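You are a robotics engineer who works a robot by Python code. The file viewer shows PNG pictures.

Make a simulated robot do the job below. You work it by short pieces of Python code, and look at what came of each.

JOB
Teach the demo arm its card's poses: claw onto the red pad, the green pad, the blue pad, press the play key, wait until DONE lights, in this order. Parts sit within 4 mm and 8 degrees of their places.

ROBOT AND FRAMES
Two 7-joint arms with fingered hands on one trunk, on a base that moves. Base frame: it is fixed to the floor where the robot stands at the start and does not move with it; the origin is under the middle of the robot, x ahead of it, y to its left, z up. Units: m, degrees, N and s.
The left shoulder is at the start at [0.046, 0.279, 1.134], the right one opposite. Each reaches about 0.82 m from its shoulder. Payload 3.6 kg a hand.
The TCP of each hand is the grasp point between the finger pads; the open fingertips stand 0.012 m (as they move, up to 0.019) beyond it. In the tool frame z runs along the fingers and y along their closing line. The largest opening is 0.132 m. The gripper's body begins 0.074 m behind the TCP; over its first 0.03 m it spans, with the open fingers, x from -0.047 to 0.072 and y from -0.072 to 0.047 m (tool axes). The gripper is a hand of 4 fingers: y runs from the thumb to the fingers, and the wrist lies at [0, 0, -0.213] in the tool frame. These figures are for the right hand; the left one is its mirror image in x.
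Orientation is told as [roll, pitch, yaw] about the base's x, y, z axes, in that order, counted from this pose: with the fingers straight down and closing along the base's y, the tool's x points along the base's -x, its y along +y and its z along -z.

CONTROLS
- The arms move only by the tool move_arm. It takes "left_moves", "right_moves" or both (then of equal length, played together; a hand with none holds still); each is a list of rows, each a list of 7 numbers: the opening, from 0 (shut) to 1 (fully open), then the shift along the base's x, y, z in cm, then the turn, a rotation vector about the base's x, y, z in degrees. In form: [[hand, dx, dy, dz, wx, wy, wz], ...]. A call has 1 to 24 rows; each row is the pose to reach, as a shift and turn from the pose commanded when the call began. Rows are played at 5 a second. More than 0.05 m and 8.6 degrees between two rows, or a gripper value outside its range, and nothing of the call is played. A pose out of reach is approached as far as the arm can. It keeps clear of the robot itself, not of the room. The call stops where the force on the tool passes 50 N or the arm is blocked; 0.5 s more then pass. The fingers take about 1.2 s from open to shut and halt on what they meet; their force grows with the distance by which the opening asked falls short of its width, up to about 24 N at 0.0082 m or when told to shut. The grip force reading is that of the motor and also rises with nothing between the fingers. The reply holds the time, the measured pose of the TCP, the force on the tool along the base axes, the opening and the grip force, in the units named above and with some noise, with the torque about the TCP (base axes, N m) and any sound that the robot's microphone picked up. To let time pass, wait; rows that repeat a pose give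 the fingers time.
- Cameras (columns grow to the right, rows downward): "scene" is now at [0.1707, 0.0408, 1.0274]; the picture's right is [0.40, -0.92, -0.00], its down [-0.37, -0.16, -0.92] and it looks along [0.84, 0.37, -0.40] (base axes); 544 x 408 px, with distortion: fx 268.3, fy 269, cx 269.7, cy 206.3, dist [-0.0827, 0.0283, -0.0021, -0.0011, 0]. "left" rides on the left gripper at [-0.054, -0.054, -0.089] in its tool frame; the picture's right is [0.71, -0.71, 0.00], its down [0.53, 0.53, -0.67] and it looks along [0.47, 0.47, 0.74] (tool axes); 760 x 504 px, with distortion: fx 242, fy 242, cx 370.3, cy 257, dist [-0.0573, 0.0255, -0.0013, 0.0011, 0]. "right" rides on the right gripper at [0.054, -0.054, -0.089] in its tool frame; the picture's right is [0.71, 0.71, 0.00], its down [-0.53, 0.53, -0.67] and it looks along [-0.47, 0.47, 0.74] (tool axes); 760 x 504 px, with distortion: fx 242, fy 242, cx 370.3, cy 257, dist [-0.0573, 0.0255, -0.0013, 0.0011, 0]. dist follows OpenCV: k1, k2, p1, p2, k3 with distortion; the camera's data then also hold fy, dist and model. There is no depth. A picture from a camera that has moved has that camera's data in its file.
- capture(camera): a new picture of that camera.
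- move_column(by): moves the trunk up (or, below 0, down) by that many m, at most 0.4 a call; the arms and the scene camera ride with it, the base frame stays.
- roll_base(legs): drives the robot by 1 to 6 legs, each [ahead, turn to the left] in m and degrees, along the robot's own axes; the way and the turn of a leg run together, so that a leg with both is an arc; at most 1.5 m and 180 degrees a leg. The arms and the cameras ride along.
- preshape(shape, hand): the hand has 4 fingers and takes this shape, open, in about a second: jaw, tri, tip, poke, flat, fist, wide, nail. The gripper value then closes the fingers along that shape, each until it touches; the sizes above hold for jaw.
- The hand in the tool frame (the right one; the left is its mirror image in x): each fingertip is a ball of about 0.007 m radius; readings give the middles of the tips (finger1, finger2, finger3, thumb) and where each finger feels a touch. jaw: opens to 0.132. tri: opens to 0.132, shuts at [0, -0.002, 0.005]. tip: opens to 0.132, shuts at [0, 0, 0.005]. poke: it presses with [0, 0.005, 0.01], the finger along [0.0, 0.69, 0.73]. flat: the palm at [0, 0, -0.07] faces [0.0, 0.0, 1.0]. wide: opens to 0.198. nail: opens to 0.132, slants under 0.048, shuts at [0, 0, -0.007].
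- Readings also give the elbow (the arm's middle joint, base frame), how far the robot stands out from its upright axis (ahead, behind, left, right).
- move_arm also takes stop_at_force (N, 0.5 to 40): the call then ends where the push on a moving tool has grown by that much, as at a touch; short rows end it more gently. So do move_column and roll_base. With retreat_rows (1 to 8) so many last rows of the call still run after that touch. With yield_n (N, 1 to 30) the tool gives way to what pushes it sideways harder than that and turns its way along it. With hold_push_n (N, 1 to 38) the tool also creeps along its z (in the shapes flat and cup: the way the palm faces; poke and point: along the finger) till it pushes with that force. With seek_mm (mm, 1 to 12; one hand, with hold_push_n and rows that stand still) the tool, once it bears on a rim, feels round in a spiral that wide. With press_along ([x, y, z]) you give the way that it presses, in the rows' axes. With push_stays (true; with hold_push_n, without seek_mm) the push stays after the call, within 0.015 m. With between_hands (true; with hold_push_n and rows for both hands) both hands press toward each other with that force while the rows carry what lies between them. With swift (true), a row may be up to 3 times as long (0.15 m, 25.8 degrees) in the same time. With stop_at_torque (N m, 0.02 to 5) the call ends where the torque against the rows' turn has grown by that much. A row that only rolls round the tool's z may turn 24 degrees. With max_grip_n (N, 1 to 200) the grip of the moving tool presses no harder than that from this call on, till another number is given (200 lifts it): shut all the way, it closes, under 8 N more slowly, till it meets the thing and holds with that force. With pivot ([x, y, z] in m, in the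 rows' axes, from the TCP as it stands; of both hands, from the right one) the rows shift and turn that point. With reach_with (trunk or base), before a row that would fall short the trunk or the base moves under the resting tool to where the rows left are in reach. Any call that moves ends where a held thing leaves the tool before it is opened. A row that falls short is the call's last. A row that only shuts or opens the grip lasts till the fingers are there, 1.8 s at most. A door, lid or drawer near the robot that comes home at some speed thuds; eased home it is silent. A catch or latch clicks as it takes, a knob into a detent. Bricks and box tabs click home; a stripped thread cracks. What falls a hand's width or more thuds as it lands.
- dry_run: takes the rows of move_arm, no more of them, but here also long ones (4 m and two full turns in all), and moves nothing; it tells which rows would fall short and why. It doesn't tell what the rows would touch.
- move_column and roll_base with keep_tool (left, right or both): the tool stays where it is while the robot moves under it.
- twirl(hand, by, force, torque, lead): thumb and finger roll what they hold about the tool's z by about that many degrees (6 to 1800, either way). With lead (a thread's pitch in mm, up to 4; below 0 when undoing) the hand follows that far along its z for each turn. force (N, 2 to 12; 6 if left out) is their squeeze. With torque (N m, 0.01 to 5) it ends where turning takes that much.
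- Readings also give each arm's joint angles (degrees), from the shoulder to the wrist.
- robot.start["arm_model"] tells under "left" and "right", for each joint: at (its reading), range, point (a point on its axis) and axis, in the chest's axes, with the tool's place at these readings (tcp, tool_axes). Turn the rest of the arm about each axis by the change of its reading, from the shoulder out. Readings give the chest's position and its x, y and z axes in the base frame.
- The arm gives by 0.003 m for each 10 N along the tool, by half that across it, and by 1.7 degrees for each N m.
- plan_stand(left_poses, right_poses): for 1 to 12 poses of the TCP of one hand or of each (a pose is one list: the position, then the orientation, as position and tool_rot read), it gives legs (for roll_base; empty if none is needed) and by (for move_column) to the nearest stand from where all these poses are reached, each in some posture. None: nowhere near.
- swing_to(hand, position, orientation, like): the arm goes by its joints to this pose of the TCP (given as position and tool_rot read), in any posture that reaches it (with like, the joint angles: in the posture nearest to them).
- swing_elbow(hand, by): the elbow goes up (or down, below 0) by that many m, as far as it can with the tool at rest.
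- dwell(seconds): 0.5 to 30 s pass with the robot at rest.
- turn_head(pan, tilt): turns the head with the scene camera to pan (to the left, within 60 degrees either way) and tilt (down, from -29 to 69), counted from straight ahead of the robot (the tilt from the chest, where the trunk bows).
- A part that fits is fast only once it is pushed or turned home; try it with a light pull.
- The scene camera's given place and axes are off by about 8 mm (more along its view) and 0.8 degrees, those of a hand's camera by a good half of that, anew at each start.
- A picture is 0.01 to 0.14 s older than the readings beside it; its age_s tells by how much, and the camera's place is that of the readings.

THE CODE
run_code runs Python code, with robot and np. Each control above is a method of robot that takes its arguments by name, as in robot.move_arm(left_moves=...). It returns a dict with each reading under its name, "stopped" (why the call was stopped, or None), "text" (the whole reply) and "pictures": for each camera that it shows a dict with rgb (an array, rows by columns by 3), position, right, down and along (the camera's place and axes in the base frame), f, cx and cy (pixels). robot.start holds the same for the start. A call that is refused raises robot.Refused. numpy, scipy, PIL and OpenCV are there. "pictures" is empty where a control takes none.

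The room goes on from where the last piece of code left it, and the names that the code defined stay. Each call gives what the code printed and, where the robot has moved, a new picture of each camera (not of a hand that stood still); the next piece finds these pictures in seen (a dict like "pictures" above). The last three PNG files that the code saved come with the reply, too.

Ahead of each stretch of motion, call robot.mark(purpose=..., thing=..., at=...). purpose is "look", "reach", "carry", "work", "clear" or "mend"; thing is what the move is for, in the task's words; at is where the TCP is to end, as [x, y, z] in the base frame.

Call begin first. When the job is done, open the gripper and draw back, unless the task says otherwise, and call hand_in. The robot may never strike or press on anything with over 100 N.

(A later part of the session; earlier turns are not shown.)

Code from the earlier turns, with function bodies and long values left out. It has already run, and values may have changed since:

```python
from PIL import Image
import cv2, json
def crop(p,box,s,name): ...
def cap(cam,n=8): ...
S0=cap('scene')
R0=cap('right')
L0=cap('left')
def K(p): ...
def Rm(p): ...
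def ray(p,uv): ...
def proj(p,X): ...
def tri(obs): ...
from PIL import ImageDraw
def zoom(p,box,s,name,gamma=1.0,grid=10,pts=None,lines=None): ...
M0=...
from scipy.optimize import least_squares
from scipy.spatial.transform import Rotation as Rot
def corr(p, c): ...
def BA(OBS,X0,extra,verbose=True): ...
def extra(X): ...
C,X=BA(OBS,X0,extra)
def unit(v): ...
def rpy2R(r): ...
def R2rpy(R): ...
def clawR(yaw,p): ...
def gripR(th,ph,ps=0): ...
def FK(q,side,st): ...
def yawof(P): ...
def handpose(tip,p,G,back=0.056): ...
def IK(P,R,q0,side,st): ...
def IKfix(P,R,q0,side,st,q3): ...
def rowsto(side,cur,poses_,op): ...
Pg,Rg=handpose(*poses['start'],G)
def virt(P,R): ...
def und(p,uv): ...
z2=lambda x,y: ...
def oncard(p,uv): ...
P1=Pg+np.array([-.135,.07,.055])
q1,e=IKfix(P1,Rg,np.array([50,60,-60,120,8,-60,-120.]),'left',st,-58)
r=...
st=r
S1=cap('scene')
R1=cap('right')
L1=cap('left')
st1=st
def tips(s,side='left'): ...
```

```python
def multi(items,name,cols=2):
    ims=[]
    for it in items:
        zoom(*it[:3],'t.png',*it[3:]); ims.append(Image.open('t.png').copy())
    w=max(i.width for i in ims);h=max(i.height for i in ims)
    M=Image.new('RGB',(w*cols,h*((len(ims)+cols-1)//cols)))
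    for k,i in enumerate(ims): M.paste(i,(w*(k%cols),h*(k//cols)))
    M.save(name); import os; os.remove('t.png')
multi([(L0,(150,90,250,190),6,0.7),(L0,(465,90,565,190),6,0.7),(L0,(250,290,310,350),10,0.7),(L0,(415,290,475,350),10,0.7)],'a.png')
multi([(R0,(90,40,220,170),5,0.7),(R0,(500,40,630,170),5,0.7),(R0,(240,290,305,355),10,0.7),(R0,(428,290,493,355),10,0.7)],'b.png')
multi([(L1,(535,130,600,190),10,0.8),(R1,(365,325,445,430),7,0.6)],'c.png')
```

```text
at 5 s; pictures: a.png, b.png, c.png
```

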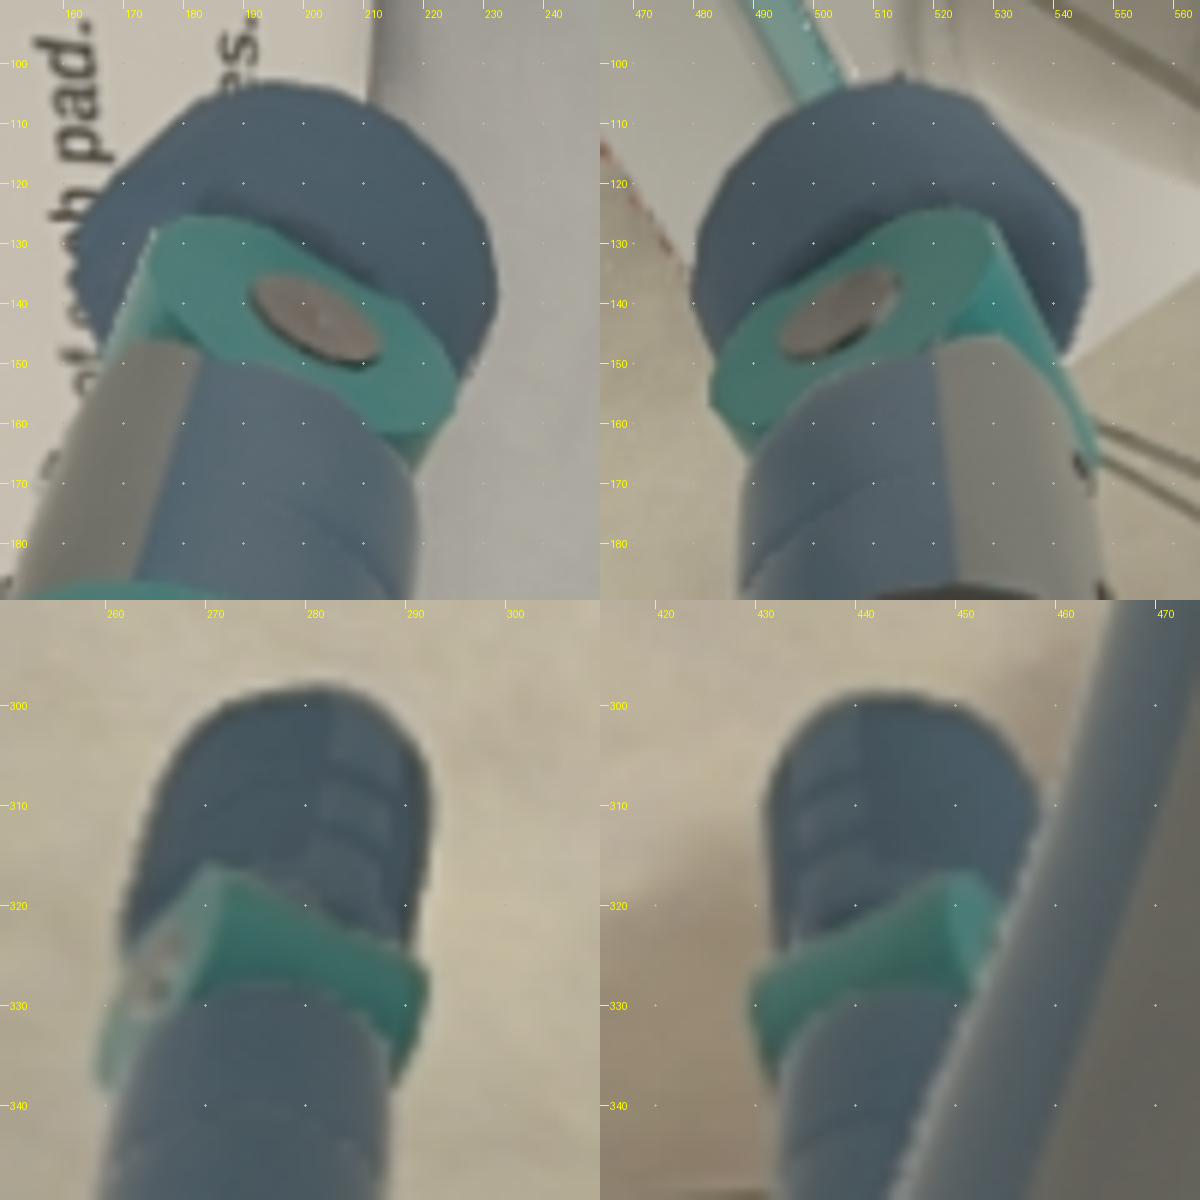

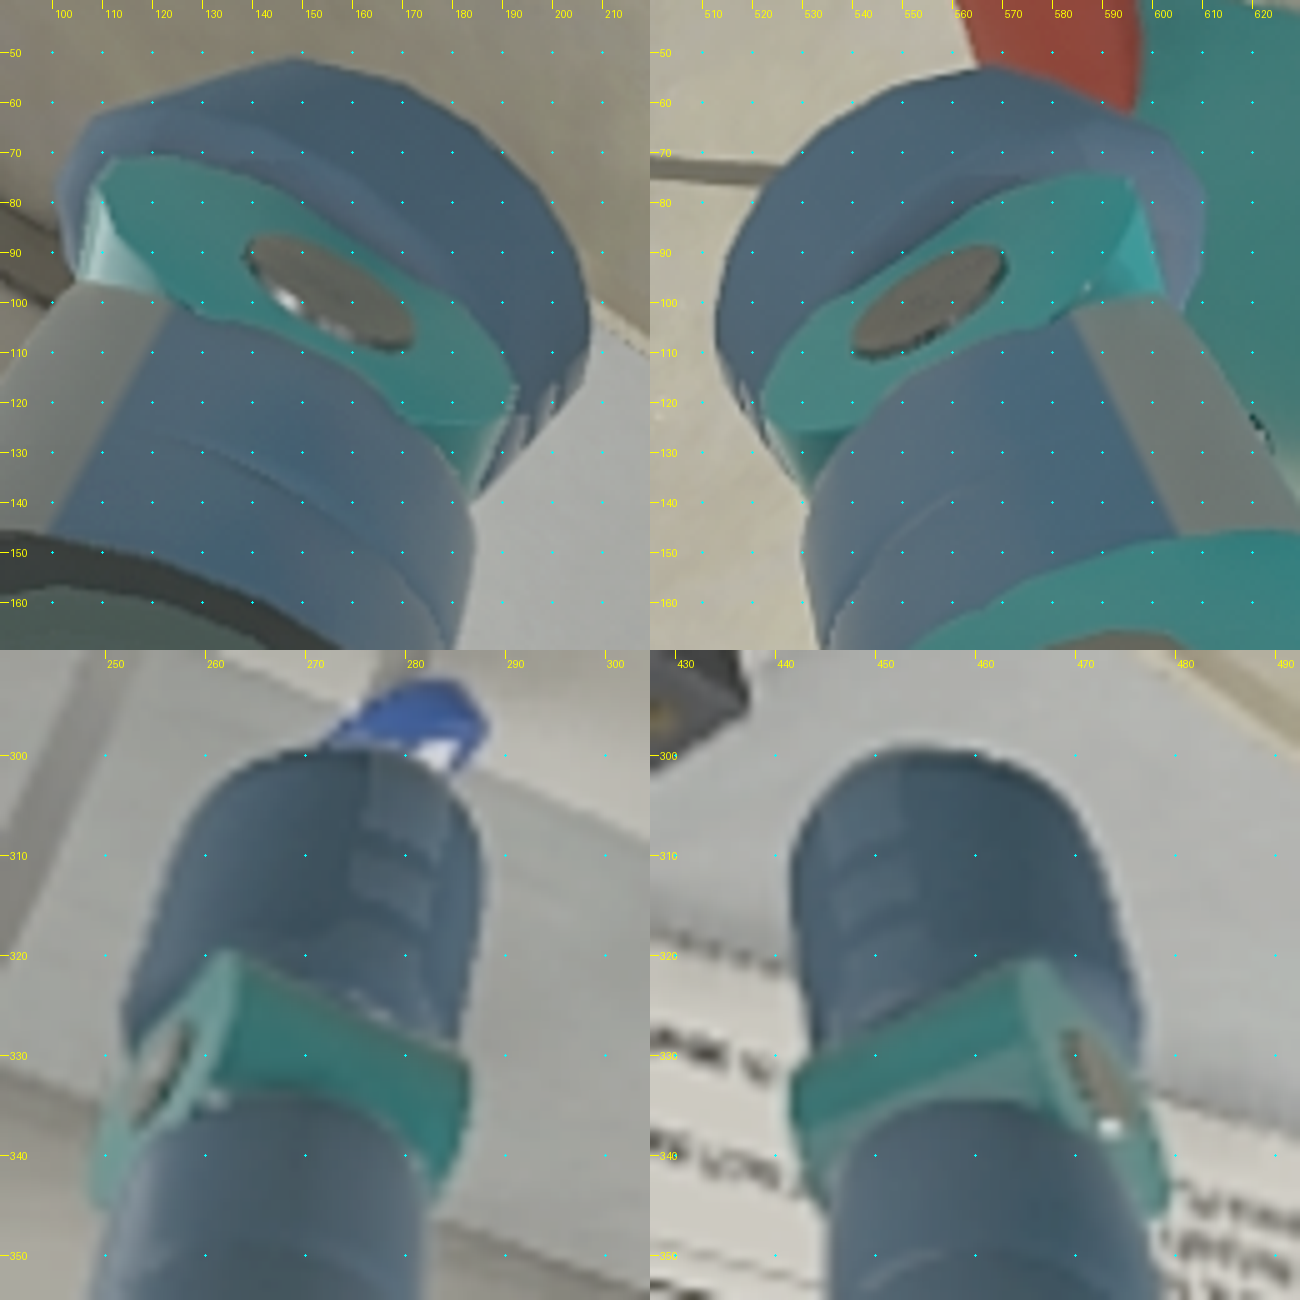

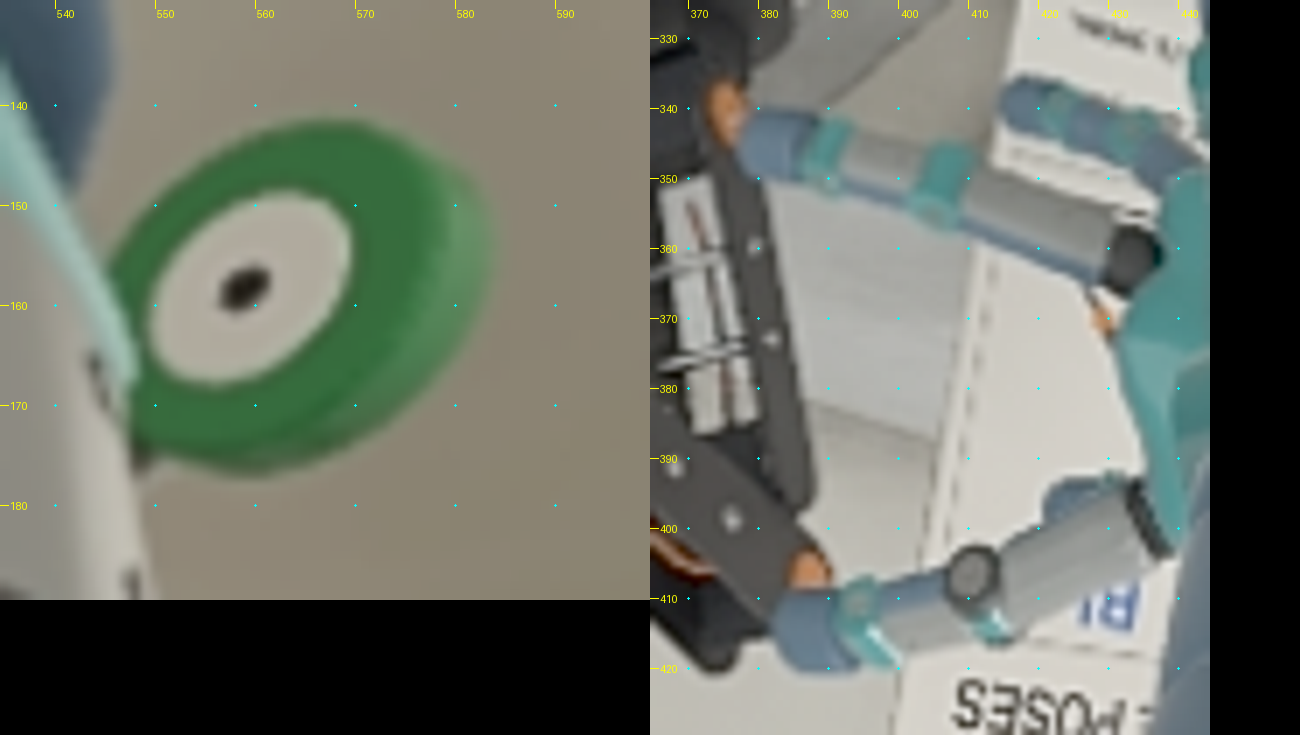

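```python
def tipsof(s,side): return np.array(s[side+'_position'])+np.array(s[side+'_fingertips'])@rpy2R(s[side+'_tool_rot']).T
VIEWS={'S0':('scene',S0),'R0':('right',R0),'L0':('left',L0),'S1':('scene',S1),'R1':('right',R1),'L1':('left',L1)}
OB=[]  # view, name or xyz, uv, sigma
for k,(a,b) in M0.items():
    if k=='gmid': continue
    sg=0.35 if k not in('cNR','cFR','cNL','tip','play') else 0.7
    OB+= [('S0',k,a,sg),('R0',k,b,sg)]
OB+=[('S0','green',(367.7,83.3),.4),('S0','blue',(329.0,170.7),.35)]
for k,uv in {'lr':(289.8,57.1),'lg':(298.6,37.5),'lb':(308.0,16.6),'ld':(310.4,75.6),'cNL':(319.9,110.8)}.items(): OB.append(('L0',k,uv,0.6))
for k,uv,sg in [('wrist',(424.5,172.2),.5),('shoulder',(286.4,194.0),.4),('elbow',(244.3,1.5),1.5),('f1',(310,65.2),.4),('f2',(345.1,98.8),.4),('u1',(271.4,127.9),.4),('u2',(278.7,158.3),.4),('b1',(259.1,244.4),.4),('b2',(324.9,229),.4),('blue',(438.8,223.1),.3),('green',(558.9,158.3),.3),('red',(390.2,327.1),.3),('play',(303.6,324.2),.6),('lg',(237.3,315.1),.6),('lb',(256.6,317.3),.6),('bfoot',(424.6,239.2),.6),('gfoot',(449.3,242.7),.6),('tip',(412.6,226.3),1.),('cFR',(466.5,226.3),1.)]: OB.append(('L1',k,uv,sg))
T1=tipsof(st1,'left')
for i,uv in((1,(167,131)),(2,(223.5,101.8)),(3,(205.8,32.5))): OB.append(('S1',T1[i],uv,1.))
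for i,uv in((1,(418,339.3)),(2,(381.5,345.5)),(3,(387.3,415))): OB.append(('R1',T1[i],uv,1.))
OB+=[('S1','f1',(204.7,81.3),.35),('S1','f2',(215.9,85.3),.35),('S1','u1',(198.5,113.7),.35),('S1','u2',(203.3,128.7),.35),('R1','f1',(376.3,398.7),.4),('R1','u1',(381.9,373),.4),('R1','u2',(379.4,359.7),.4)]
tl=np.array([[-.073,0,.005],[0,.073,.005],[.073,0,.005],[0,-.073,.005]])
# virtual views in the tool frames
def toolcam(side):
    q=dict(L0); m=1 if side=='left' else -1
    q['position']=np.array([-.0540*m,-.0540,-.089]); a=np.radians(41.85)
    q['along']=np.array([m*np.sin(a)/2**.5,np.sin(a)/2**.5,np.cos(a)]); q['right']=np.array([1,-m,0])/2**.5; q['down']=np.cross(q['along'],q['right']); return q
VIEWS['TL']=('left',toolcam('left'));VIEWS['TR']=('right',toolcam('right'))
for i,uv in enumerate([(200,134),(279,312),(444.5,312),(511,134)]): OB.append(('TL',tl[i],uv,2.5 if i in(0,3) else 1.2))
for i,uv in enumerate([(559,98),(457,314.5),(272.5,314.5),(160,97)]): OB.append(('TR',tl[i]*[-1,1,1],uv,5 if i in(0,3) else 1.5))
def BA2(OB,X0,extra,verbose=True):
    names=sorted({o[1] for o in OB if isinstance(o[1],str)}); cams=['scene','right','left']; vs=sorted({o[0] for o in OB})
    sig={'scene':[.008,.008,.025]+[np.radians(.8)]*3,'right':[.005,.005,.015]+[np.radians(.45)]*3,'left':[.005,.005,.015]+[np.radians(.45)]*3}
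    vsig=np.array([.0007]*3+[np.radians(.06)]*3); n0=18+6*len(vs)
    groups={v:[o for o in OB if o[0]==v] for v in vs}
    def un(x): return {c:x[6*i:6*i+6] for i,c in enumerate(cams)},{v:x[18+6*i:24+6*i] for i,v in enumerate(vs)},{n:x[n0+3*i:n0+3+3*i] for i,n in enumerate(names)}
    def res(C,V,X,v):
        g=groups[v]; q=corr(VIEWS[v][1],C[VIEWS[v][0]]+V[v]); uv=proj(q,np.array([X[o[1]] if isinstance(o[1],str) else o[1] for o in g]))
        return uv-np.array([o[2] for o in g])
    def f(x):
        C,V,X=un(x); r=[]
        for v,g in groups.items(): r+=list((res(C,V,X,v)/np.array([[o[3]] for o in g])).ravel())+list(V[v]/vsig)
        for c in cams: r+=list(C[c]/sig[c])
        r+=extra(X); return np.array(r)
    x0=np.concatenate([np.zeros(n0)]+[X0[n] for n in names])
    s=least_squares(f,x0,x_scale=0.01,loss='soft_l1',f_scale=2); C,V,X=un(s.x)
    sd=np.sqrt(np.diag(np.linalg.inv(s.jac.T@s.jac)))
    if verbose:
        print('cost',s.cost,len(s.fun)-len(x0))
        for i,c in enumerate(cams): print(c,C[c][:3]*1000,np.degrees(C[c][3:]),'sd',np.round(sd[6*i:6*i+3]*1000,1))
        for i,n in enumerate(names): print(n,X[n],np.round(sd[n0+3*i:n0+3+3*i]*1000,1))
        for v,g in groups.items():
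            for o,e in zip(g,res(C,V,X,v)):
                if np.abs(e).max()>1.8*o[3]: print('  out',v,o[1],np.round(e,1))
    return C,V,X
C,V,X=BA2(OB,X,extra)
```

```text
cost 26.673199299528186 118
scene [-0.8735 -5.0248  5.6672] [-0.6    -0.059   0.1603] sd [1.8 2.  1.5]
right [ 2.6789 -1.1221 23.2676] [-0.8853  0.1666 -0.0887] sd [1.  1.1 1. ]
left [ 5.4624 -2.0716  3.6105] [-0.1475 -0.1448 -0.0861] sd [0.9 1.  0.9]
b1 [0.6001 0.3929 0.8219] [1.4 1.1 1.6]
b2 [0.6558 0.3151 0.8219] [1.7 1.  1.6]
bfoot [0.7083 0.1336 0.817 ] [2.3 1.1 1.7]
blue [0.7058 0.1435 0.8713] [2.1 1.1 1.6]
cFR [0.7831 0.0267 0.815 ] [3.3 1.5 1.6]
cNL [0.4469 0.4283 0.815 ] [1.1 1.5 1.6]
cNR [ 0.4892 -0.0024  0.8149] [1.8 1.4 1.6]
elbow [0.6359 0.4177 1.0495] [1.9 1.5 1. ]
f1 [0.6302 0.3753 1.0385] [1.4 1.  0.9]
f2 [0.626  0.3473 1.0312] [1.3 0.9 0.9]
gfoot [0.7222 0.076  0.817 ] [2.5 1.2 1.7]
green [0.7195 0.0897 1.0356] [2.  1.2 1.2]
lb [0.5051 0.3655 0.8381] [1.  0.9 1.3]
ld [0.4758 0.4023 0.8383] [1.  1.2 1.3]
lg [0.5032 0.3849 0.8382] [1.  1.  1.3]
lr [0.5009 0.4047 0.8382] [1.  1.1 1.3]
play [0.5083 0.3144 0.8438] [1.2 1.  1.7]
red [0.5281 0.203  0.8404] [1.3 0.8 1.3]
shoulder [0.625  0.3741 0.9089] [1.4 1.  1.4]
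tip [0.6263 0.2287 0.9323] [2.  1.2 1.5]
u1 [0.6293 0.396  0.9795] [1.4 1.1 1.1]
u2 [0.6287 0.3872 0.9506] [1.3 1.  1.1]
wrist [0.6166 0.267  1.0105] [1.3 0.8 0.9]
  out TL [-0.073  0.     0.005] [5.3 0.1]
  out TL [ 0.    -0.073  0.005] [-5.4 -0.6]
at 5 s; pictures: none, as the robot has not moved
```

```python
def cv(v): return corr(VIEWS[v][1],C[VIEWS[v][0]]+V.get(v,0))
def rect(p,O,e1,e2,r1,r2,px=0.00015,gamma=.6,step=.01):
    a=np.arange(r1[0],r1[1],px); b=np.arange(r2[0],r2[1],px); A,B=np.meshgrid(a,b)
    Q=O+A[...,None]*e1+B[...,None]*e2; c=(Q-p['position'])@Rm(p); x=c[...,0]/c[...,2];y=c[...,1]/c[...,2]
    k1,k2,p1,p2,_=p['dist']; rr=x*x+y*y; f=1+k1*rr+k2*rr*rr
    u=p['f']*(x*f+2*p1*x*y+p2*(rr+2*x*x))+p['cx']; v=p['fy']*(y*f+p1*(rr+2*y*y)+2*p2*x*y)+p['cy']
    im=cv2.remap((255*(p['rgb']/255.)**gamma).astype(np.uint8),u.astype(np.float32),v.astype(np.float32),cv2.INTER_CUBIC)
    im=Image.fromarray(im); d=ImageDraw.Draw(im)
    for i in np.arange(np.ceil(r1[0]/step),r1[1]/step):
        xx=(i*step-r1[0])/px; d.text((xx+2,2),str(int(round(i*step*1000))),fill=(255,255,0))
        for j in np.arange(np.ceil(r2[0]/step),r2[1]/step):
            yy=(j*step-r2[0])/px; d.line([xx-3,yy,xx+3,yy],fill=(0,255,255)); d.line([xx,yy-3,xx,yy+3],fill=(0,255,255))
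    for j in np.arange(np.ceil(r2[0]/step),r2[1]/step): d.text((2,(j*step-r2[0])/px-5),str(int(round(j*step*1000))),fill=(255,255,0))
    return np.array(im)
base=np.array([0.6505,0.370]); yaw0=-99.7; p0=-65.2
Rc0=clawR(yaw0,p0); s_,l_,n_=Rc0.T
W0=X['wrist']+l_*((np.array([*base,0])-X['wrist'])@l_); print(W0)
ims=[rect(cv('L1'),W0-.0135*l_,n_,s_,(-.025,.025),(-.025,.105)),rect(cv('S0'),W0-.0135*l_,n_,s_,(-.025,.025),(-.025,.105)),rect(cv('S0'),W0+.009*n_,l_,s_,(-.025,.025),(-.025,.105)),rect(cv('R0'),W0+.009*n_,l_,s_,(-.025,.025),(-.025,.105))]
Image.fromarray(np.hstack(ims)).save('a.png')
ims=[rect(cv(v),W0,e,s_,(-.025,.025),(-.025,.105)) for v,e in(('L1',n_),('S0',n_),('S0',l_),('R0',l_))]
Image.fromarray(np.hstack(ims)).save('b.png')
ex,ey=np.eye(3)[:2]
ims=[rect(cv(v),np.array([*base,0.867]),ex,-ey,(-.055,.055),(-.055,.055),px=.00025) for v in('L1','S0','R0')]
Image.fromarray(np.hstack(ims)).save('c.png')
```

```text
[0.6324 0.2643 1.0105]
at 5 s; pictures: a.png, b.png, c.png
```

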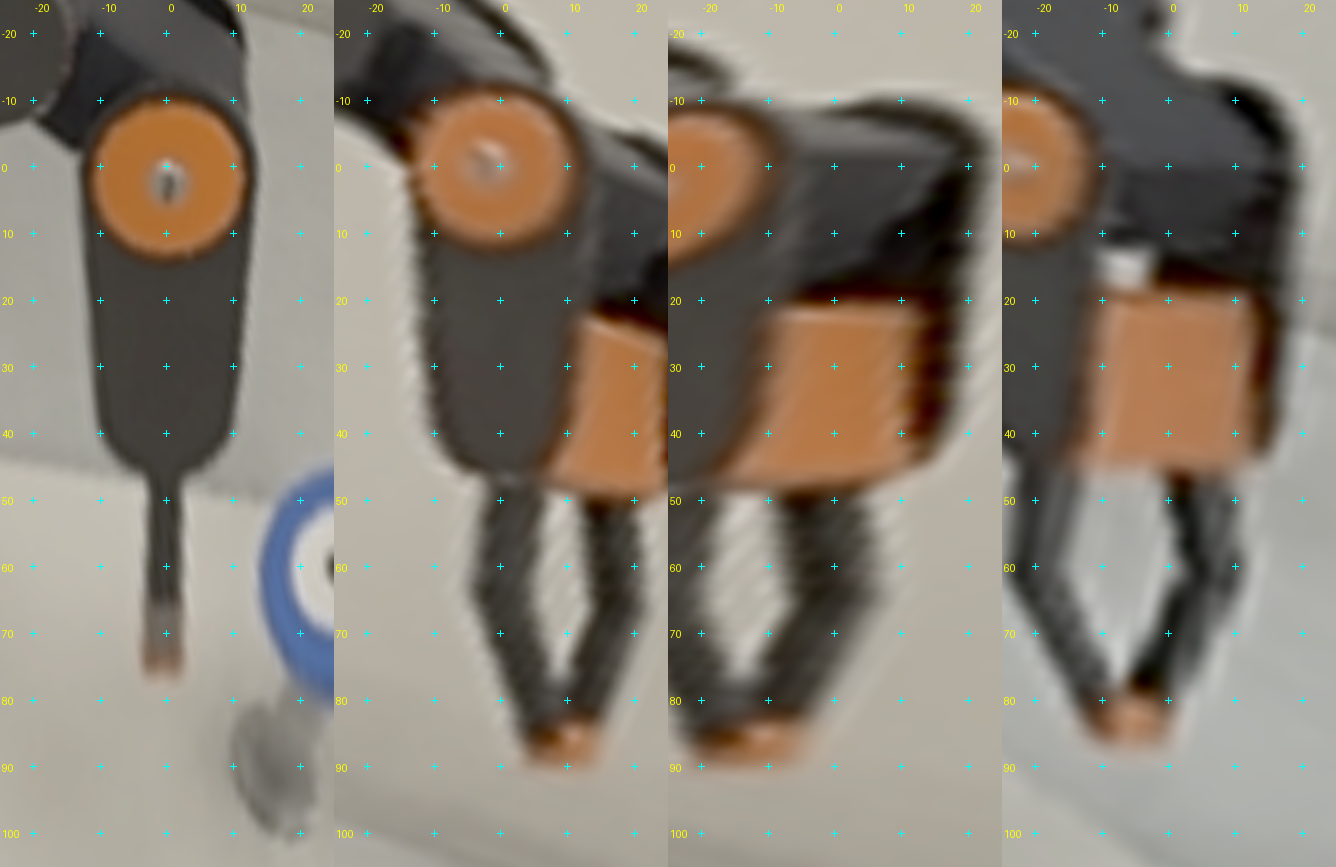

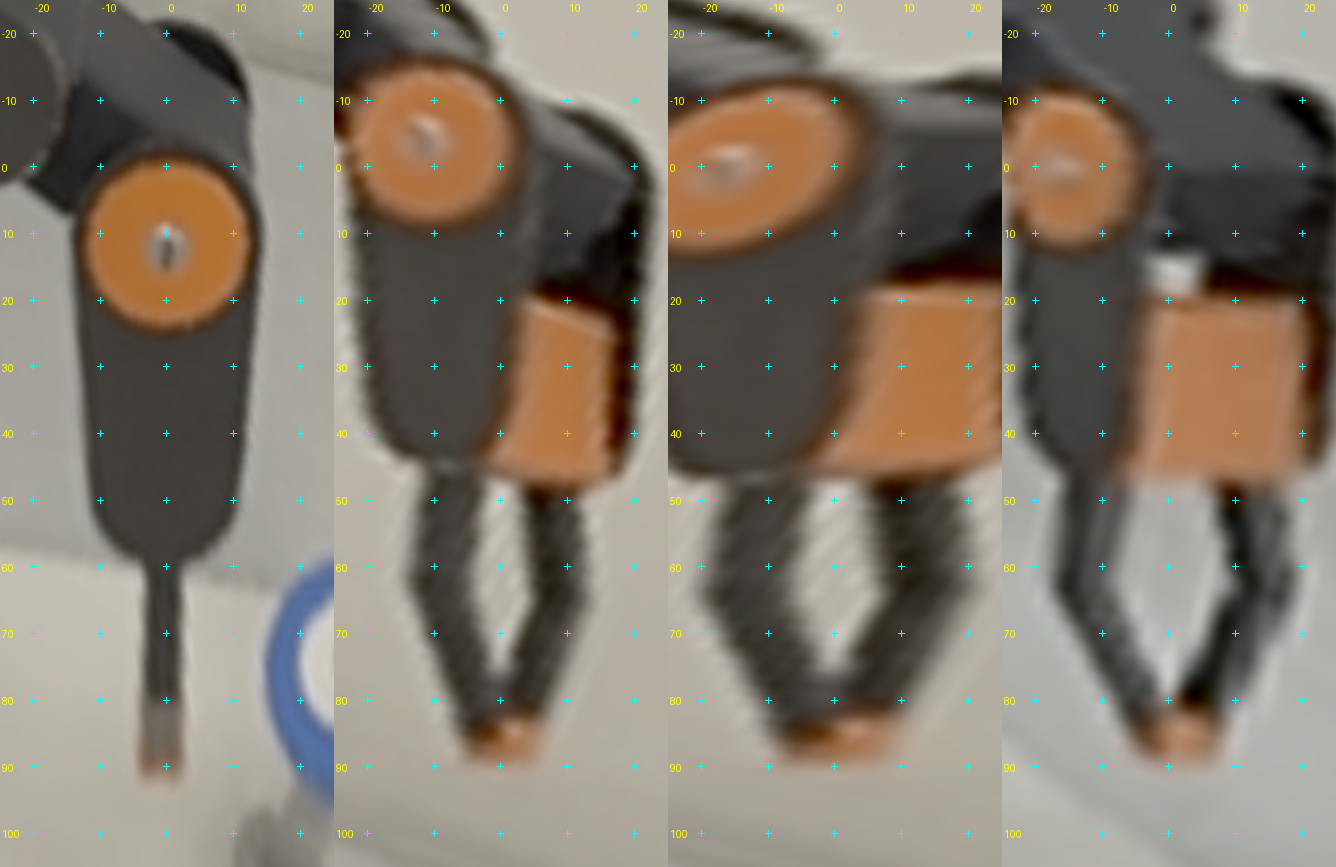

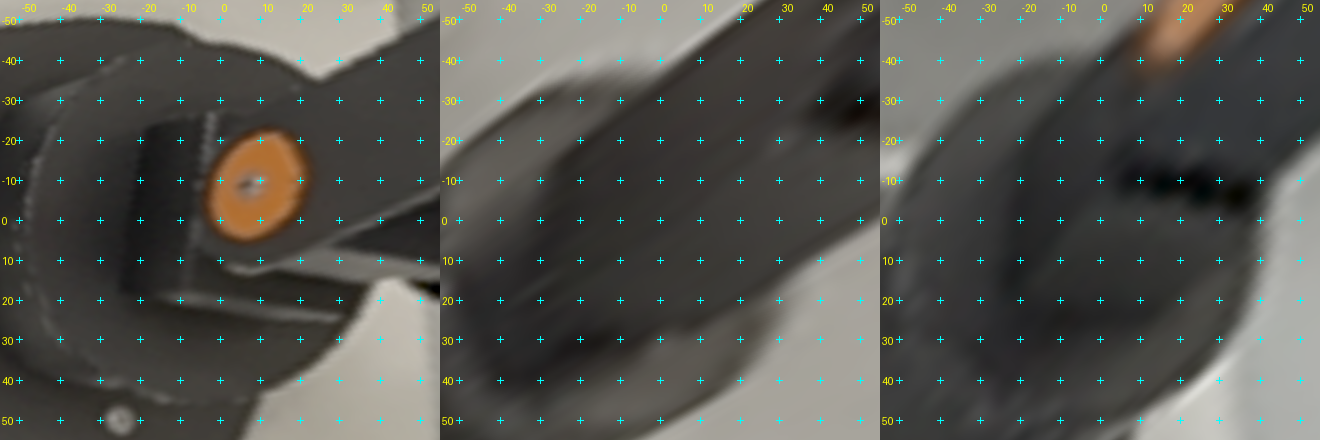

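```python
TLc=cv('TL'); TRc=cv('TR')
def intool(p,s,side):
    R=rpy2R(s[side+'_tool_rot']); P=np.array(s[side+'_position']); q=dict(p)
    q['position']=R.T@(p['position']-P); q['right'],q['down'],q['along']=(R.T@Rm(p)).T; return q
S1t=intool(cv('S1'),st1,'left')
def planehit(p,uv,O,n):
    o,d=ray(p,uv); return o+d*((O-o)@n)/(d@n)
for w in (.008,.009,.010):
    print(w,'thumb Lcam',[planehit(TLc,uv,np.array([-w,0,0]),np.array([1.,0,0])) for uv in((506,210),(504.3,142))],'scene',[planehit(S1t,uv,np.array([w,0,0]),np.array([1.,0,0])) for uv in((183.8,27.2),(200,29.7),(156,30))])
    print('   f2 scene',[planehit(S1t,uv,np.array([w,0,0]),np.array([1.,0,0])) for uv in((151,116.3),(162.8,127.5),(134,92))])
L3=0.090; S_G=0.0325
poses={'start':(W0+L3*s_,p0),'red':(X['red'],-90),'green':(X['green'],0),'blue':(X['blue'],-45)}
def leftview(P,R):
    q=dict(TLc); q['position']=P+R@TLc['position']; q['right'],q['down'],q['along']=(R@Rm(TLc)).T; return q
for th,ph,ps in((10,0,0),(10,10,0),(15,0,0),(15,15,0),(10,0,10),(10,0,-10),(10,-10,0)):
    G=gripR(th,ph,ps); print(th,ph,ps)
    for k in('red','green','blue'):
        P,R=handpose(*poses[k],G,L3-S_G); v=leftview(P,R)
        print('   ',k,[tuple(np.round(proj(v,X[n])[0]).astype(int)) for n in('lr','lg','lb',k)],np.round(P-.213*R[:,2],3))
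```

```text
0.008 thumb Lcam [array([-0.008 , -0.0582, -0.0373]), array([-0.008 , -0.0684, -0.013 ])] scene [array([ 0.008 , -0.0583, -0.038 ]), array([ 0.008 , -0.0687, -0.0128]), array([ 0.008 , -0.0367, -0.0722])]
   f2 scene [array([ 0.008 ,  0.0588, -0.0379]), array([ 0.008 ,  0.069 , -0.0124]), array([ 0.008 ,  0.0371, -0.0728])]
0.009 thumb Lcam [array([-0.009 , -0.0582, -0.0384]), array([-0.009 , -0.0681, -0.0147])] scene [array([ 0.009 , -0.0581, -0.0389]), array([ 0.009 , -0.0685, -0.0138]), array([ 0.009 , -0.0365, -0.073 ])]
   f2 scene [array([ 0.009 ,  0.0586, -0.0387]), array([ 0.009 ,  0.0688, -0.0134]), array([ 0.009 ,  0.037 , -0.0736])]
0.01 thumb Lcam [array([-0.01  , -0.0582, -0.0396]), array([-0.01  , -0.0678, -0.0165])] scene [array([ 0.01  , -0.0579, -0.0397]), array([ 0.01  , -0.0682, -0.0148]), array([ 0.01  , -0.0364, -0.0737])]
   f2 scene [array([ 0.01  ,  0.0585, -0.0396]), array([ 0.01  ,  0.0686, -0.0143]), array([ 0.01  ,  0.0369, -0.0743])]
10 0 0
    red [(np.int64(-613), np.int64(1185)), (np.int64(-173), np.int64(783)), (np.int64(12), np.int64(615)), (np.int64(362), np.int64(304))] [0.355 0.33  0.936]
    green [(np.int64(603), np.int64(350)), (np.int64(620), np.int64(339)), (np.int64(640), np.int64(327)), (np.int64(362), np.int64(304))] [0.488 0.131 1.036]
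    blue [(np.int64(3237), np.int64(-5)), (np.int64(4493), np.int64(-332)), (np.int64(6921), np.int64(-1058)), (np.int64(362), np.int64(304))] [0.481 0.158 0.939]
10 10 0
    red [(np.int64(-267), np.int64(701)), (np.int64(-70), np.int64(574)), (np.int64(37), np.int64(506)), (np.int64(362), np.int64(304))] [0.335 0.298 0.935]
    green [(np.int64(663), np.int64(401)), (np.int64(691), np.int64(394)), (np.int64(726), np.int64(387)), (np.int64(362), np.int64(304))] [0.491 0.131 1.073]
    blue [(np.int64(36034), np.int64(1957)), (np.int64(70350), np.int64(280)), (np.int64(165225), np.int64(-8325)), (np.int64(362), np.int64(304))] [0.491 0.133 0.965]
15 0 0
    red [(np.int64(-242), np.int64(846)), (np.int64(-35), np.int64(656)), (np.int64(72), np.int64(559)), (np.int64(362), np.int64(297))] [0.358 0.327 0.954]
    green [(np.int64(597), np.int64(316)), (np.int64(615), np.int64(305)), (np.int64(635), np.int64(292)), (np.int64(362), np.int64(297))] [0.488 0.15  1.036]
    blue [(np.int64(3901), np.int64(-303)), (np.int64(6097), np.int64(-948)), (np.int64(11104), np.int64(-2626)), (np.int64(362), np.int64(297))] [0.482 0.172 0.952]
15 15 0
    red [(np.int64(-81), np.int64(528)), (np.int64(14), np.int64(478)), (np.int64(78), np.int64(445)), (np.int64(362), np.int64(298))] [0.331 0.279 0.953]
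    green [(np.int64(680), np.int64(393)), (np.int64(715), np.int64(389)), (np.int64(761), np.int64(384)), (np.int64(362), np.int64(298))] [0.495 0.15  1.09 ]
    blue [(np.int64(197897), np.int64(13696)), (np.int64(628934), np.int64(14045)), (np.int64(3260070), np.int64(-93378)), (np.int64(362), np.int64(298))] [0.498 0.135 0.989]
10 0 10
    red [(np.int64(-125), np.int64(849)), (np.int64(30), np.int64(675)), (np.int64(116), np.int64(582)), (np.int64(377), np.int64(303))] [0.355 0.33  0.936]
    green [(np.int64(701), np.int64(327)), (np.int64(728), np.int64(313)), (np.int64(762), np.int64(297)), (np.int64(377), np.int64(303))] [0.488 0.131 1.036]
    blue [(np.int64(43934), np.int64(-8821)), (np.int64(85311), np.int64(-21656)), (np.int64(199313), np.int64(-62289)), (np.int64(377), np.int64(303))] [0.481 0.158 0.939]
10 0 -10
    red [(np.int64(-2572), np.int64(2471)), (np.int64(-724), np.int64(1098)), (np.int64(-184), np.int64(695)), (np.int64(347), np.int64(303))] [0.355 0.33  0.936]
    green [(np.int64(530), np.int64(365)), (np.int64(545), np.int64(357)), (np.int64(560), np.int64(347)), (np.int64(347), np.int64(303))] [0.488 0.131 1.036]
    blue [(np.int64(1093), np.int64(280)), (np.int64(1221), np.int64(236)), (np.int64(1429), np.int64(165)), (np.int64(347), np.int64(303))] [0.481 0.158 0.939]
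10 -10 0
    red [(np.int64(-1407), np.int64(2550)), (np.int64(-345), np.int64(1200)), (np.int64(-12), np.int64(776)), (np.int64(362), np.int64(304))] [0.38  0.358 0.935]
    green [(np.int64(556), np.int64(316)), (np.int64(567), np.int64(304)), (np.int64(580), np.int64(291)), (np.int64(362), np.int64(304))] [0.491 0.131 0.998]
    blue [(np.int64(1123), np.int64(74)), (np.int64(1257), np.int64(-12)), (np.int64(1480), np.int64(-156)), (np.int64(362), np.int64(304))] [0.478 0.184 0.912]
at 5 s; pictures: none, as the robot has not moved
```

```python
def finger(rt):
    a=np.radians(-43+57*(rt-.007)/.066); T=np.array([rt,.005]); K2=T-.0183*np.array([np.sin(a),np.cos(a)]); B=np.array([.034,-.076])
    d=K2-B; D=min(np.linalg.norm(d),.0721); g=np.arctan2(d[0],d[1])+np.arccos((.045**2+D*D-.0272**2)/(2*.045*D)); K1=B+.045*np.array([np.sin(g),np.cos(g)])
    return np.array([B,K1,K2,T])
def fingerpts(rt):
    F=finger(rt); P=np.vstack([np.linspace(F[i],F[i+1],7) for i in range(3)]); rad=np.r_[[.0095]*7,[.009]*7,np.linspace(.009,.007,7)]
    return np.array([np.c_[P[:,0]*c,P[:,0]*s,P[:,1]] for c,s in((-1,0),(0,1),(1,0),(0,-1))]),rad
def forearm_clear(pts,rad,bend):
    b=np.radians(bend); al=-pts[...,0]*np.cos(b)-pts[...,2]*np.sin(b); pe=pts[...,0]*np.sin(b)-pts[...,2]*np.cos(b); l=np.abs(pts[...,1])
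    dpl=np.hypot(np.maximum(np.hypot(np.maximum(.034-al,0),pe)-.0145,0),np.maximum(l-.020,0))
    dsv=np.sqrt(np.maximum(np.abs(pe)-.009,0)**2+np.maximum(-.009-al,0)**2+np.maximum(l-.012,0)**2)
    return (dpl-rad).min(),(dsv-rad).min()
def segd(a,b,c,d):
    t=np.linspace(0,1,200)[:,None]; A=a+(b-a)*t;B=c+(d-c)*t; D=np.linalg.norm(A[:,None]-B[None],axis=2); i,j=np.unravel_index(D.argmin(),D.shape); return D.min(),j/199
sc=cv('S1')['position']; print(sc,finger(.022),finger(.031))
for th,ph,ps in((0,0,0),(10,0,0),(10,10,0),(15,0,0),(15,15,0),(15,-10,0),(20,0,0),(15,0,8),(15,0,-8),(20,-10,0),(20,0,8),(20,0,-8)):
    G=gripR(th,ph,ps); out=[]
    for rt in(.023,.033):
        fp,rad=fingerpts(rt); pts=(fp-[0,0,.005])@G.T+[S_G,0,0]; out+=list(np.round(np.array(forearm_clear(pts,rad,52))*1000,1))
    vis=[]
    for k,n in(('red','lr'),('green','lg'),('blue','lb')):
        P,R=handpose(*poses[k],G,L3-S_G); vis.append(np.round(segd(sc,X[n],P,P-.26*R[:,2]),3))
    print(th,ph,ps,out,vis)
```

```text
[0.1768 0.0445 1.0288] [[ 0.034  -0.076 ]
 [ 0.047  -0.0329]
 [ 0.0312 -0.0108]
 [ 0.022   0.005 ]] [[ 0.034  -0.076 ]
 [ 0.0524 -0.0349]
 [ 0.0379 -0.0119]
 [ 0.031   0.005 ]]
0 0 0 [np.float64(3.9), np.float64(4.3), np.float64(0.5), np.float64(3.5)] [array([0.002, 0.583]), array([0.191, 1.   ]), array([0.13, 1.  ])]
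10 0 0 [np.float64(-2.3), np.float64(1.5), np.float64(-5.2), np.float64(0.7)] [array([0.027, 0.578]), array([0.165, 1.   ]), array([0.105, 1.   ])]
10 10 0 [np.float64(0.3), np.float64(1.0), np.float64(-3.1), np.float64(0.5)] [array([0.017, 0.608]), array([0.195, 1.   ]), array([0.141, 1.   ])]
15 0 0 [np.float64(-6.0), np.float64(-0.1), np.float64(-8.0), np.float64(-1.0)] [array([0.04 , 0.568]), array([0.156, 1.   ]), array([0.101, 1.   ])]
15 15 0 [np.float64(-1.1), np.float64(-0.3), np.float64(-4.4), np.float64(-0.7)] [array([0.026, 0.628]), array([0.208, 1.   ]), array([0.158, 1.   ])]
15 -10 0 [np.float64(-7.2), np.float64(0.0), np.float64(-8.1), np.float64(-1.1)] [array([0.048, 0.548]), array([0.135, 1.   ]), array([0.07, 1.  ])]
20 0 0 [np.float64(-8.4), np.float64(-2.1), np.float64(-9.0), np.float64(-2.9)] [array([0.052, 0.558]), array([0.15, 1.  ]), array([0.102, 1.   ])]
15 0 8 [np.float64(-8.1), np.float64(-4.8), np.float64(-9.0), np.float64(-6.6)] [array([0.04 , 0.568]), array([0.156, 1.   ]), array([0.101, 1.   ])]
15 0 -8 [np.float64(-0.9), np.float64(-0.6), np.float64(-1.9), np.float64(1.7)] [array([0.04 , 0.568]), array([0.156, 1.   ]), array([0.101, 1.   ])]
20 -10 0 [np.float64(-9.5), np.float64(-2.5), np.float64(-9.5), np.float64(-3.6)] [array([0.06 , 0.533]), array([0.126, 1.   ]), array([0.07, 1.  ])]
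20 0 8 [np.float64(-9.0), np.float64(-6.9), np.float64(-9.0), np.float64(-8.8)] [array([0.052, 0.558]), array([0.15, 1.  ]), array([0.102, 1.   ])]
20 0 -8 [np.float64(-3.9), np.float64(-1.0), np.float64(-4.4), np.float64(1.7)] [array([0.052, 0.558]), array([0.15, 1.  ]), array([0.102, 1.   ])]
at 5 s; pictures: none, as the robot has not moved
```

```python
for th,ph,ps,dl in((0,10,0,0),(0,10,0,-.003),(3,10,0,-.002),(3,10,-4,-.002),(5,10,-4,-.002),(5,12,-5,-.002),(5,5,-5,-.003),(3,15,-3,-.001),(0,15,0,-.001)):
    G=gripR(th,ph,ps); out=[]
    for rt in(.022,.032):
        fp,rad=fingerpts(rt); pts=(fp-[0,0,.005])@G.T+[S_G,dl,0]; out+=[float(v) for v in np.round(np.array(forearm_clear(pts,rad,52))*1000,1)]
    fp,rad=fingerpts(.022); pts=(fp-[0,0,.005])@G.T+[S_G,dl,0]
    print(th,ph,ps,dl,out,np.round(pts[:,-1]*1000).tolist())
t=np.linspace(0,2*np.pi,60)
ls=[proj(S1t,np.c_[r_*np.cos(t),r_*np.sin(t),0*t+z_]) for r_,z_ in((.045,-.085),(.055,-.085),(.045,-.12),(.045,-.16),(.045,-.213))]
zoom(S1,(0,0,240,145),5,'a.png',.8,0,lines=ls)
```

```text
0 10 0 0 [6.5, 3.6, 2.4, 3.0] [[17.0, -3.0, -15.0], [48.0, -3.0, -15.0], [48.0, 3.0, 15.0], [17.0, 3.0, 15.0]]
0 10 0 -0.003 [8.0, 4.5, 3.6, 3.8] [[17.0, -6.0, -15.0], [48.0, -6.0, -15.0], [48.0, -0.0, 15.0], [17.0, -0.0, 15.0]]
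3 10 0 -0.002 [5.8, 3.6, 1.8, 3.0] [[17.0, -4.0, -15.0], [48.0, -5.0, -15.0], [48.0, -0.0, 15.0], [17.0, 1.0, 15.0]]
3 10 -4 -0.002 [7.4, 4.9, 3.8, 5.3] [[18.0, -4.0, -16.0], [49.0, -5.0, -14.0], [47.0, 0.0, 16.0], [16.0, 1.0, 14.0]]
5 10 -4 -0.002 [6.3, 4.5, 2.7, 5.0] [[18.0, -4.0, -17.0], [49.0, -6.0, -14.0], [47.0, -0.0, 17.0], [16.0, 2.0, 14.0]]
5 12 -5 -0.002 [7.3, 4.2, 3.8, 4.5] [[18.0, -4.0, -17.0], [49.0, -6.0, -14.0], [47.0, 0.0, 17.0], [16.0, 2.0, 14.0]]
5 5 -5 -0.003 [6.0, 3.4, 2.8, 4.3] [[18.0, -3.0, -17.0], [49.0, -6.0, -14.0], [47.0, -3.0, 17.0], [16.0, -0.0, 14.0]]
3 15 -3 -0.001 [7.8, 4.5, 3.9, 4.4] [[18.0, -5.0, -16.0], [49.0, -6.0, -14.0], [47.0, 3.0, 16.0], [16.0, 4.0, 14.0]]
0 15 0 -0.001 [8.4, 3.6, 3.8, 3.1] [[17.0, -5.0, -15.0], [48.0, -5.0, -15.0], [48.0, 3.0, 15.0], [17.0, 3.0, 15.0]]
at 5 s; pictures: a.png
```

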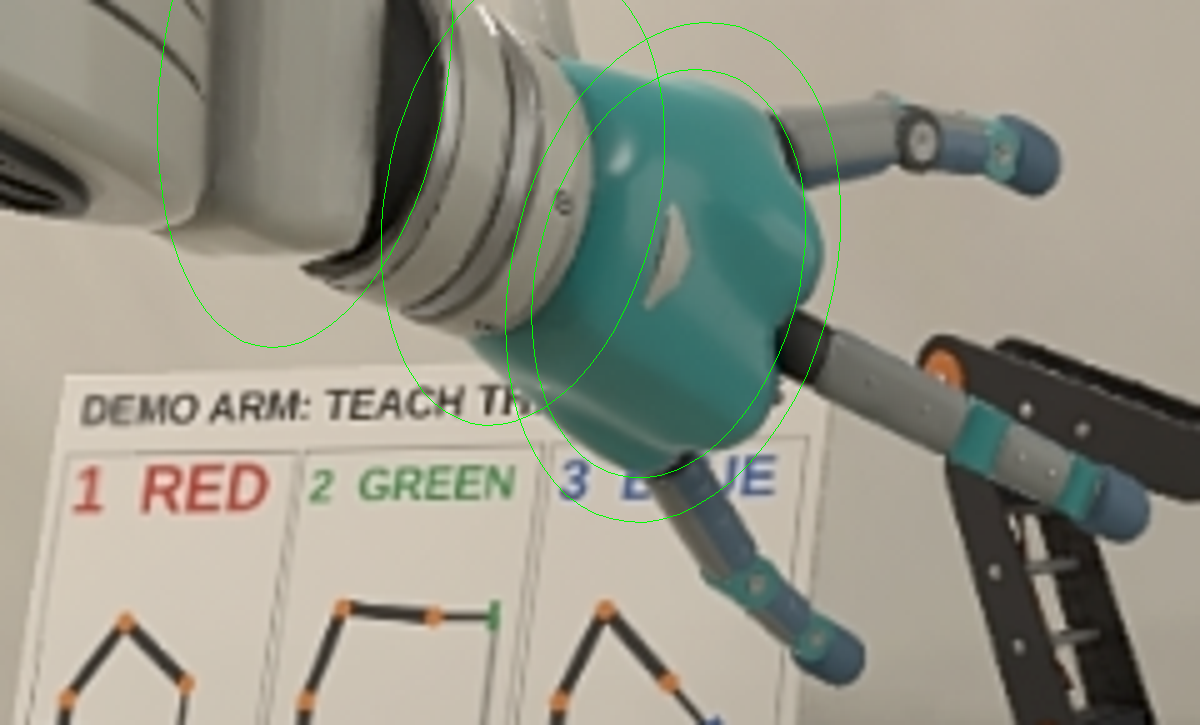

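```python
from scipy.spatial.transform import Slerp
G=gripR(4,10,-3); DL=-0.002
def grasp_at(tip,p,dl=DL):
    Rc=clawR(yawof(tip),p); R=Rc@G
    return tip+Rc@np.array([S_G-L3,dl,0])-0.005*R[:,2],R
CMD={'left':(P1.copy(),Rg.copy())}
def interp(a,b,n,ease=True):
    sl=Slerp([0,1],Rot.from_matrix([a[1],b[1]])); out=[]
    for i in range(1,n+1):
        t=i/n
        if ease: t=0.5*t+0.5*(3*t*t-2*t**3)
        out.append((a[0]+(b[0]-a[0])*t,sl(t).as_matrix()))
    return out
def show(r,side='left'):
    print('t',r['clock'],'stopped',r['stopped'])
    for l in r['text'].split('\n'):
        if not l.startswith(('right' if side=='left' else 'left','trunk','robot x','stands','chest','head','clock')): print(l)
def go(ps,op,side='left',**kw):
    global st
    r=robot.move_arm(**{side+'_moves':rowsto(side,CMD[side],ps,op)},**kw); st=r
    if r['stopped'] is None: CMD[side]=ps[-1]
    else: CMD[side]=(np.array(r[side+'_position']),rpy2R(r[side+'_tool_rot']))
    show(r,side); print('cmd',CMD[side][0],R2rpy(CMD[side][1])); return r
pre=grasp_at(*poses['start'],dl=-0.042)
seq=[pre]+[grasp_at(*poses[k]) for k in('start','red','green','blue')]
d=robot.dry_run(left_moves=rowsto('left',CMD['left'],seq,.38)); print(d['text'])
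q=np.array(st['left_joint angles'])
for P,R in seq:
    q,e=IK(P,R,q,'left',st); print(P,np.round(R2rpy(R)),np.round(q),round(e,1),FK(q,'left',st)[2][3])
```

```text
every row is in reach
left fingertips at the last pose, as now bent (base frame): [[0.671, 0.252, 0.908], [0.684, 0.175, 0.84], [0.717, 0.113, 0.916], [0.705, 0.19, 0.984]]
[0.5838 0.2581 0.9817] [-82. -17.  85.] [  52.   63.  -64.  120.  -14.  -64. -103.] 0.0 [0.2359 0.5176 1.0541]
[0.6232 0.2514 0.9817] [-82. -17.  85.] [  55.   59.  -64.  112.  -12.  -60. -104.] 0.0 [0.2557 0.4995 1.0519]
[0.5221 0.2064 0.8982] [-85. -42.  60.] [  44.   65.  -75.  118.  -49.  -43. -105.] 0.0 [0.2035 0.5321 1.0298]
[0.6989 0.1442 1.0364] [-75.  48. 111.] [ 58.  20. -38.  85. -17. -72. -69.] 0.0 [0.3184 0.3205 0.9808]
[0.6895 0.181  0.9129] [-80.   3. 109.] [ 56.  24. -57.  77. -23. -74. -90.] 0.0 [0.3067 0.3394 0.967 ]
at 5 s; pictures: scene
```

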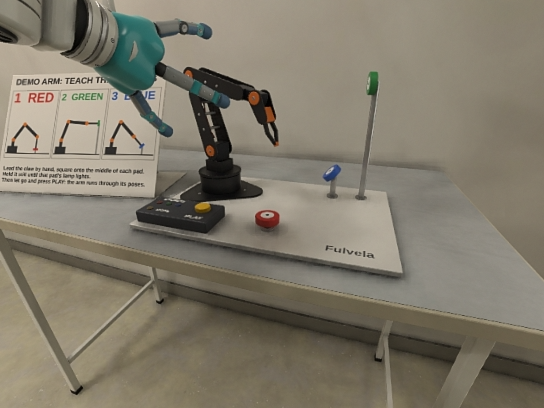

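```python
robot.mark(purpose='reach',thing='claw of the demo arm',at=[float(v) for v in pre[0]])
r=go(interp(CMD['left'],pre,7),list(np.linspace(1,.38,6)[1:])+[.38,.38])
st2=r; S2=cap('scene'); R2=cap('right'); L2=cap('left')
VIEWS.update({'S2':('scene',S2),'R2':('right',R2),'L2':('left',L2)})
zoom(L2,(280,80,460,330),5,'a.png',0.6,pts=proj(cv('L2'),np.array([X[k] for k in X])))
zoom(S2,(160,60,300,190),8,'b.png',0.6,pts=proj(cv('S2'),tipsof(st2,'left')))
```

```text
t 7.0 stopped None
left_position: [0.5829, 0.2571, 0.9804]
left_tool_rot: [-81.9, -17.5, 85.4]
left_wrist_force: [0.3, 0.5, -0.2]
left_torque: [0.03, -0.02, -0.02]
left_finger_gap: 0.0506
left_grip_force: 0.1
left_shape: jaw
left_fingertips: [[-0.0298, 0.0012, 0.0047], [0.0003, 0.0285, 0.0049], [0.029, 0.0002, 0.0049], [0.0007, -0.0339, 0.0052]]
left_joint angles: [50.6, 62.6, -62.1, 120.6, -13.4, -64.1, -105.3]
left_elbow: [0.2325, 0.5149, 1.0434]
left joints allow a turn about the tool's z of: [130.0, -230.0]
cmd [0.5838 0.2581 0.9817] [-81.874  -17.1971  85.331 ]
at 7 s; pictures: scene, left, a.png, b.png
```

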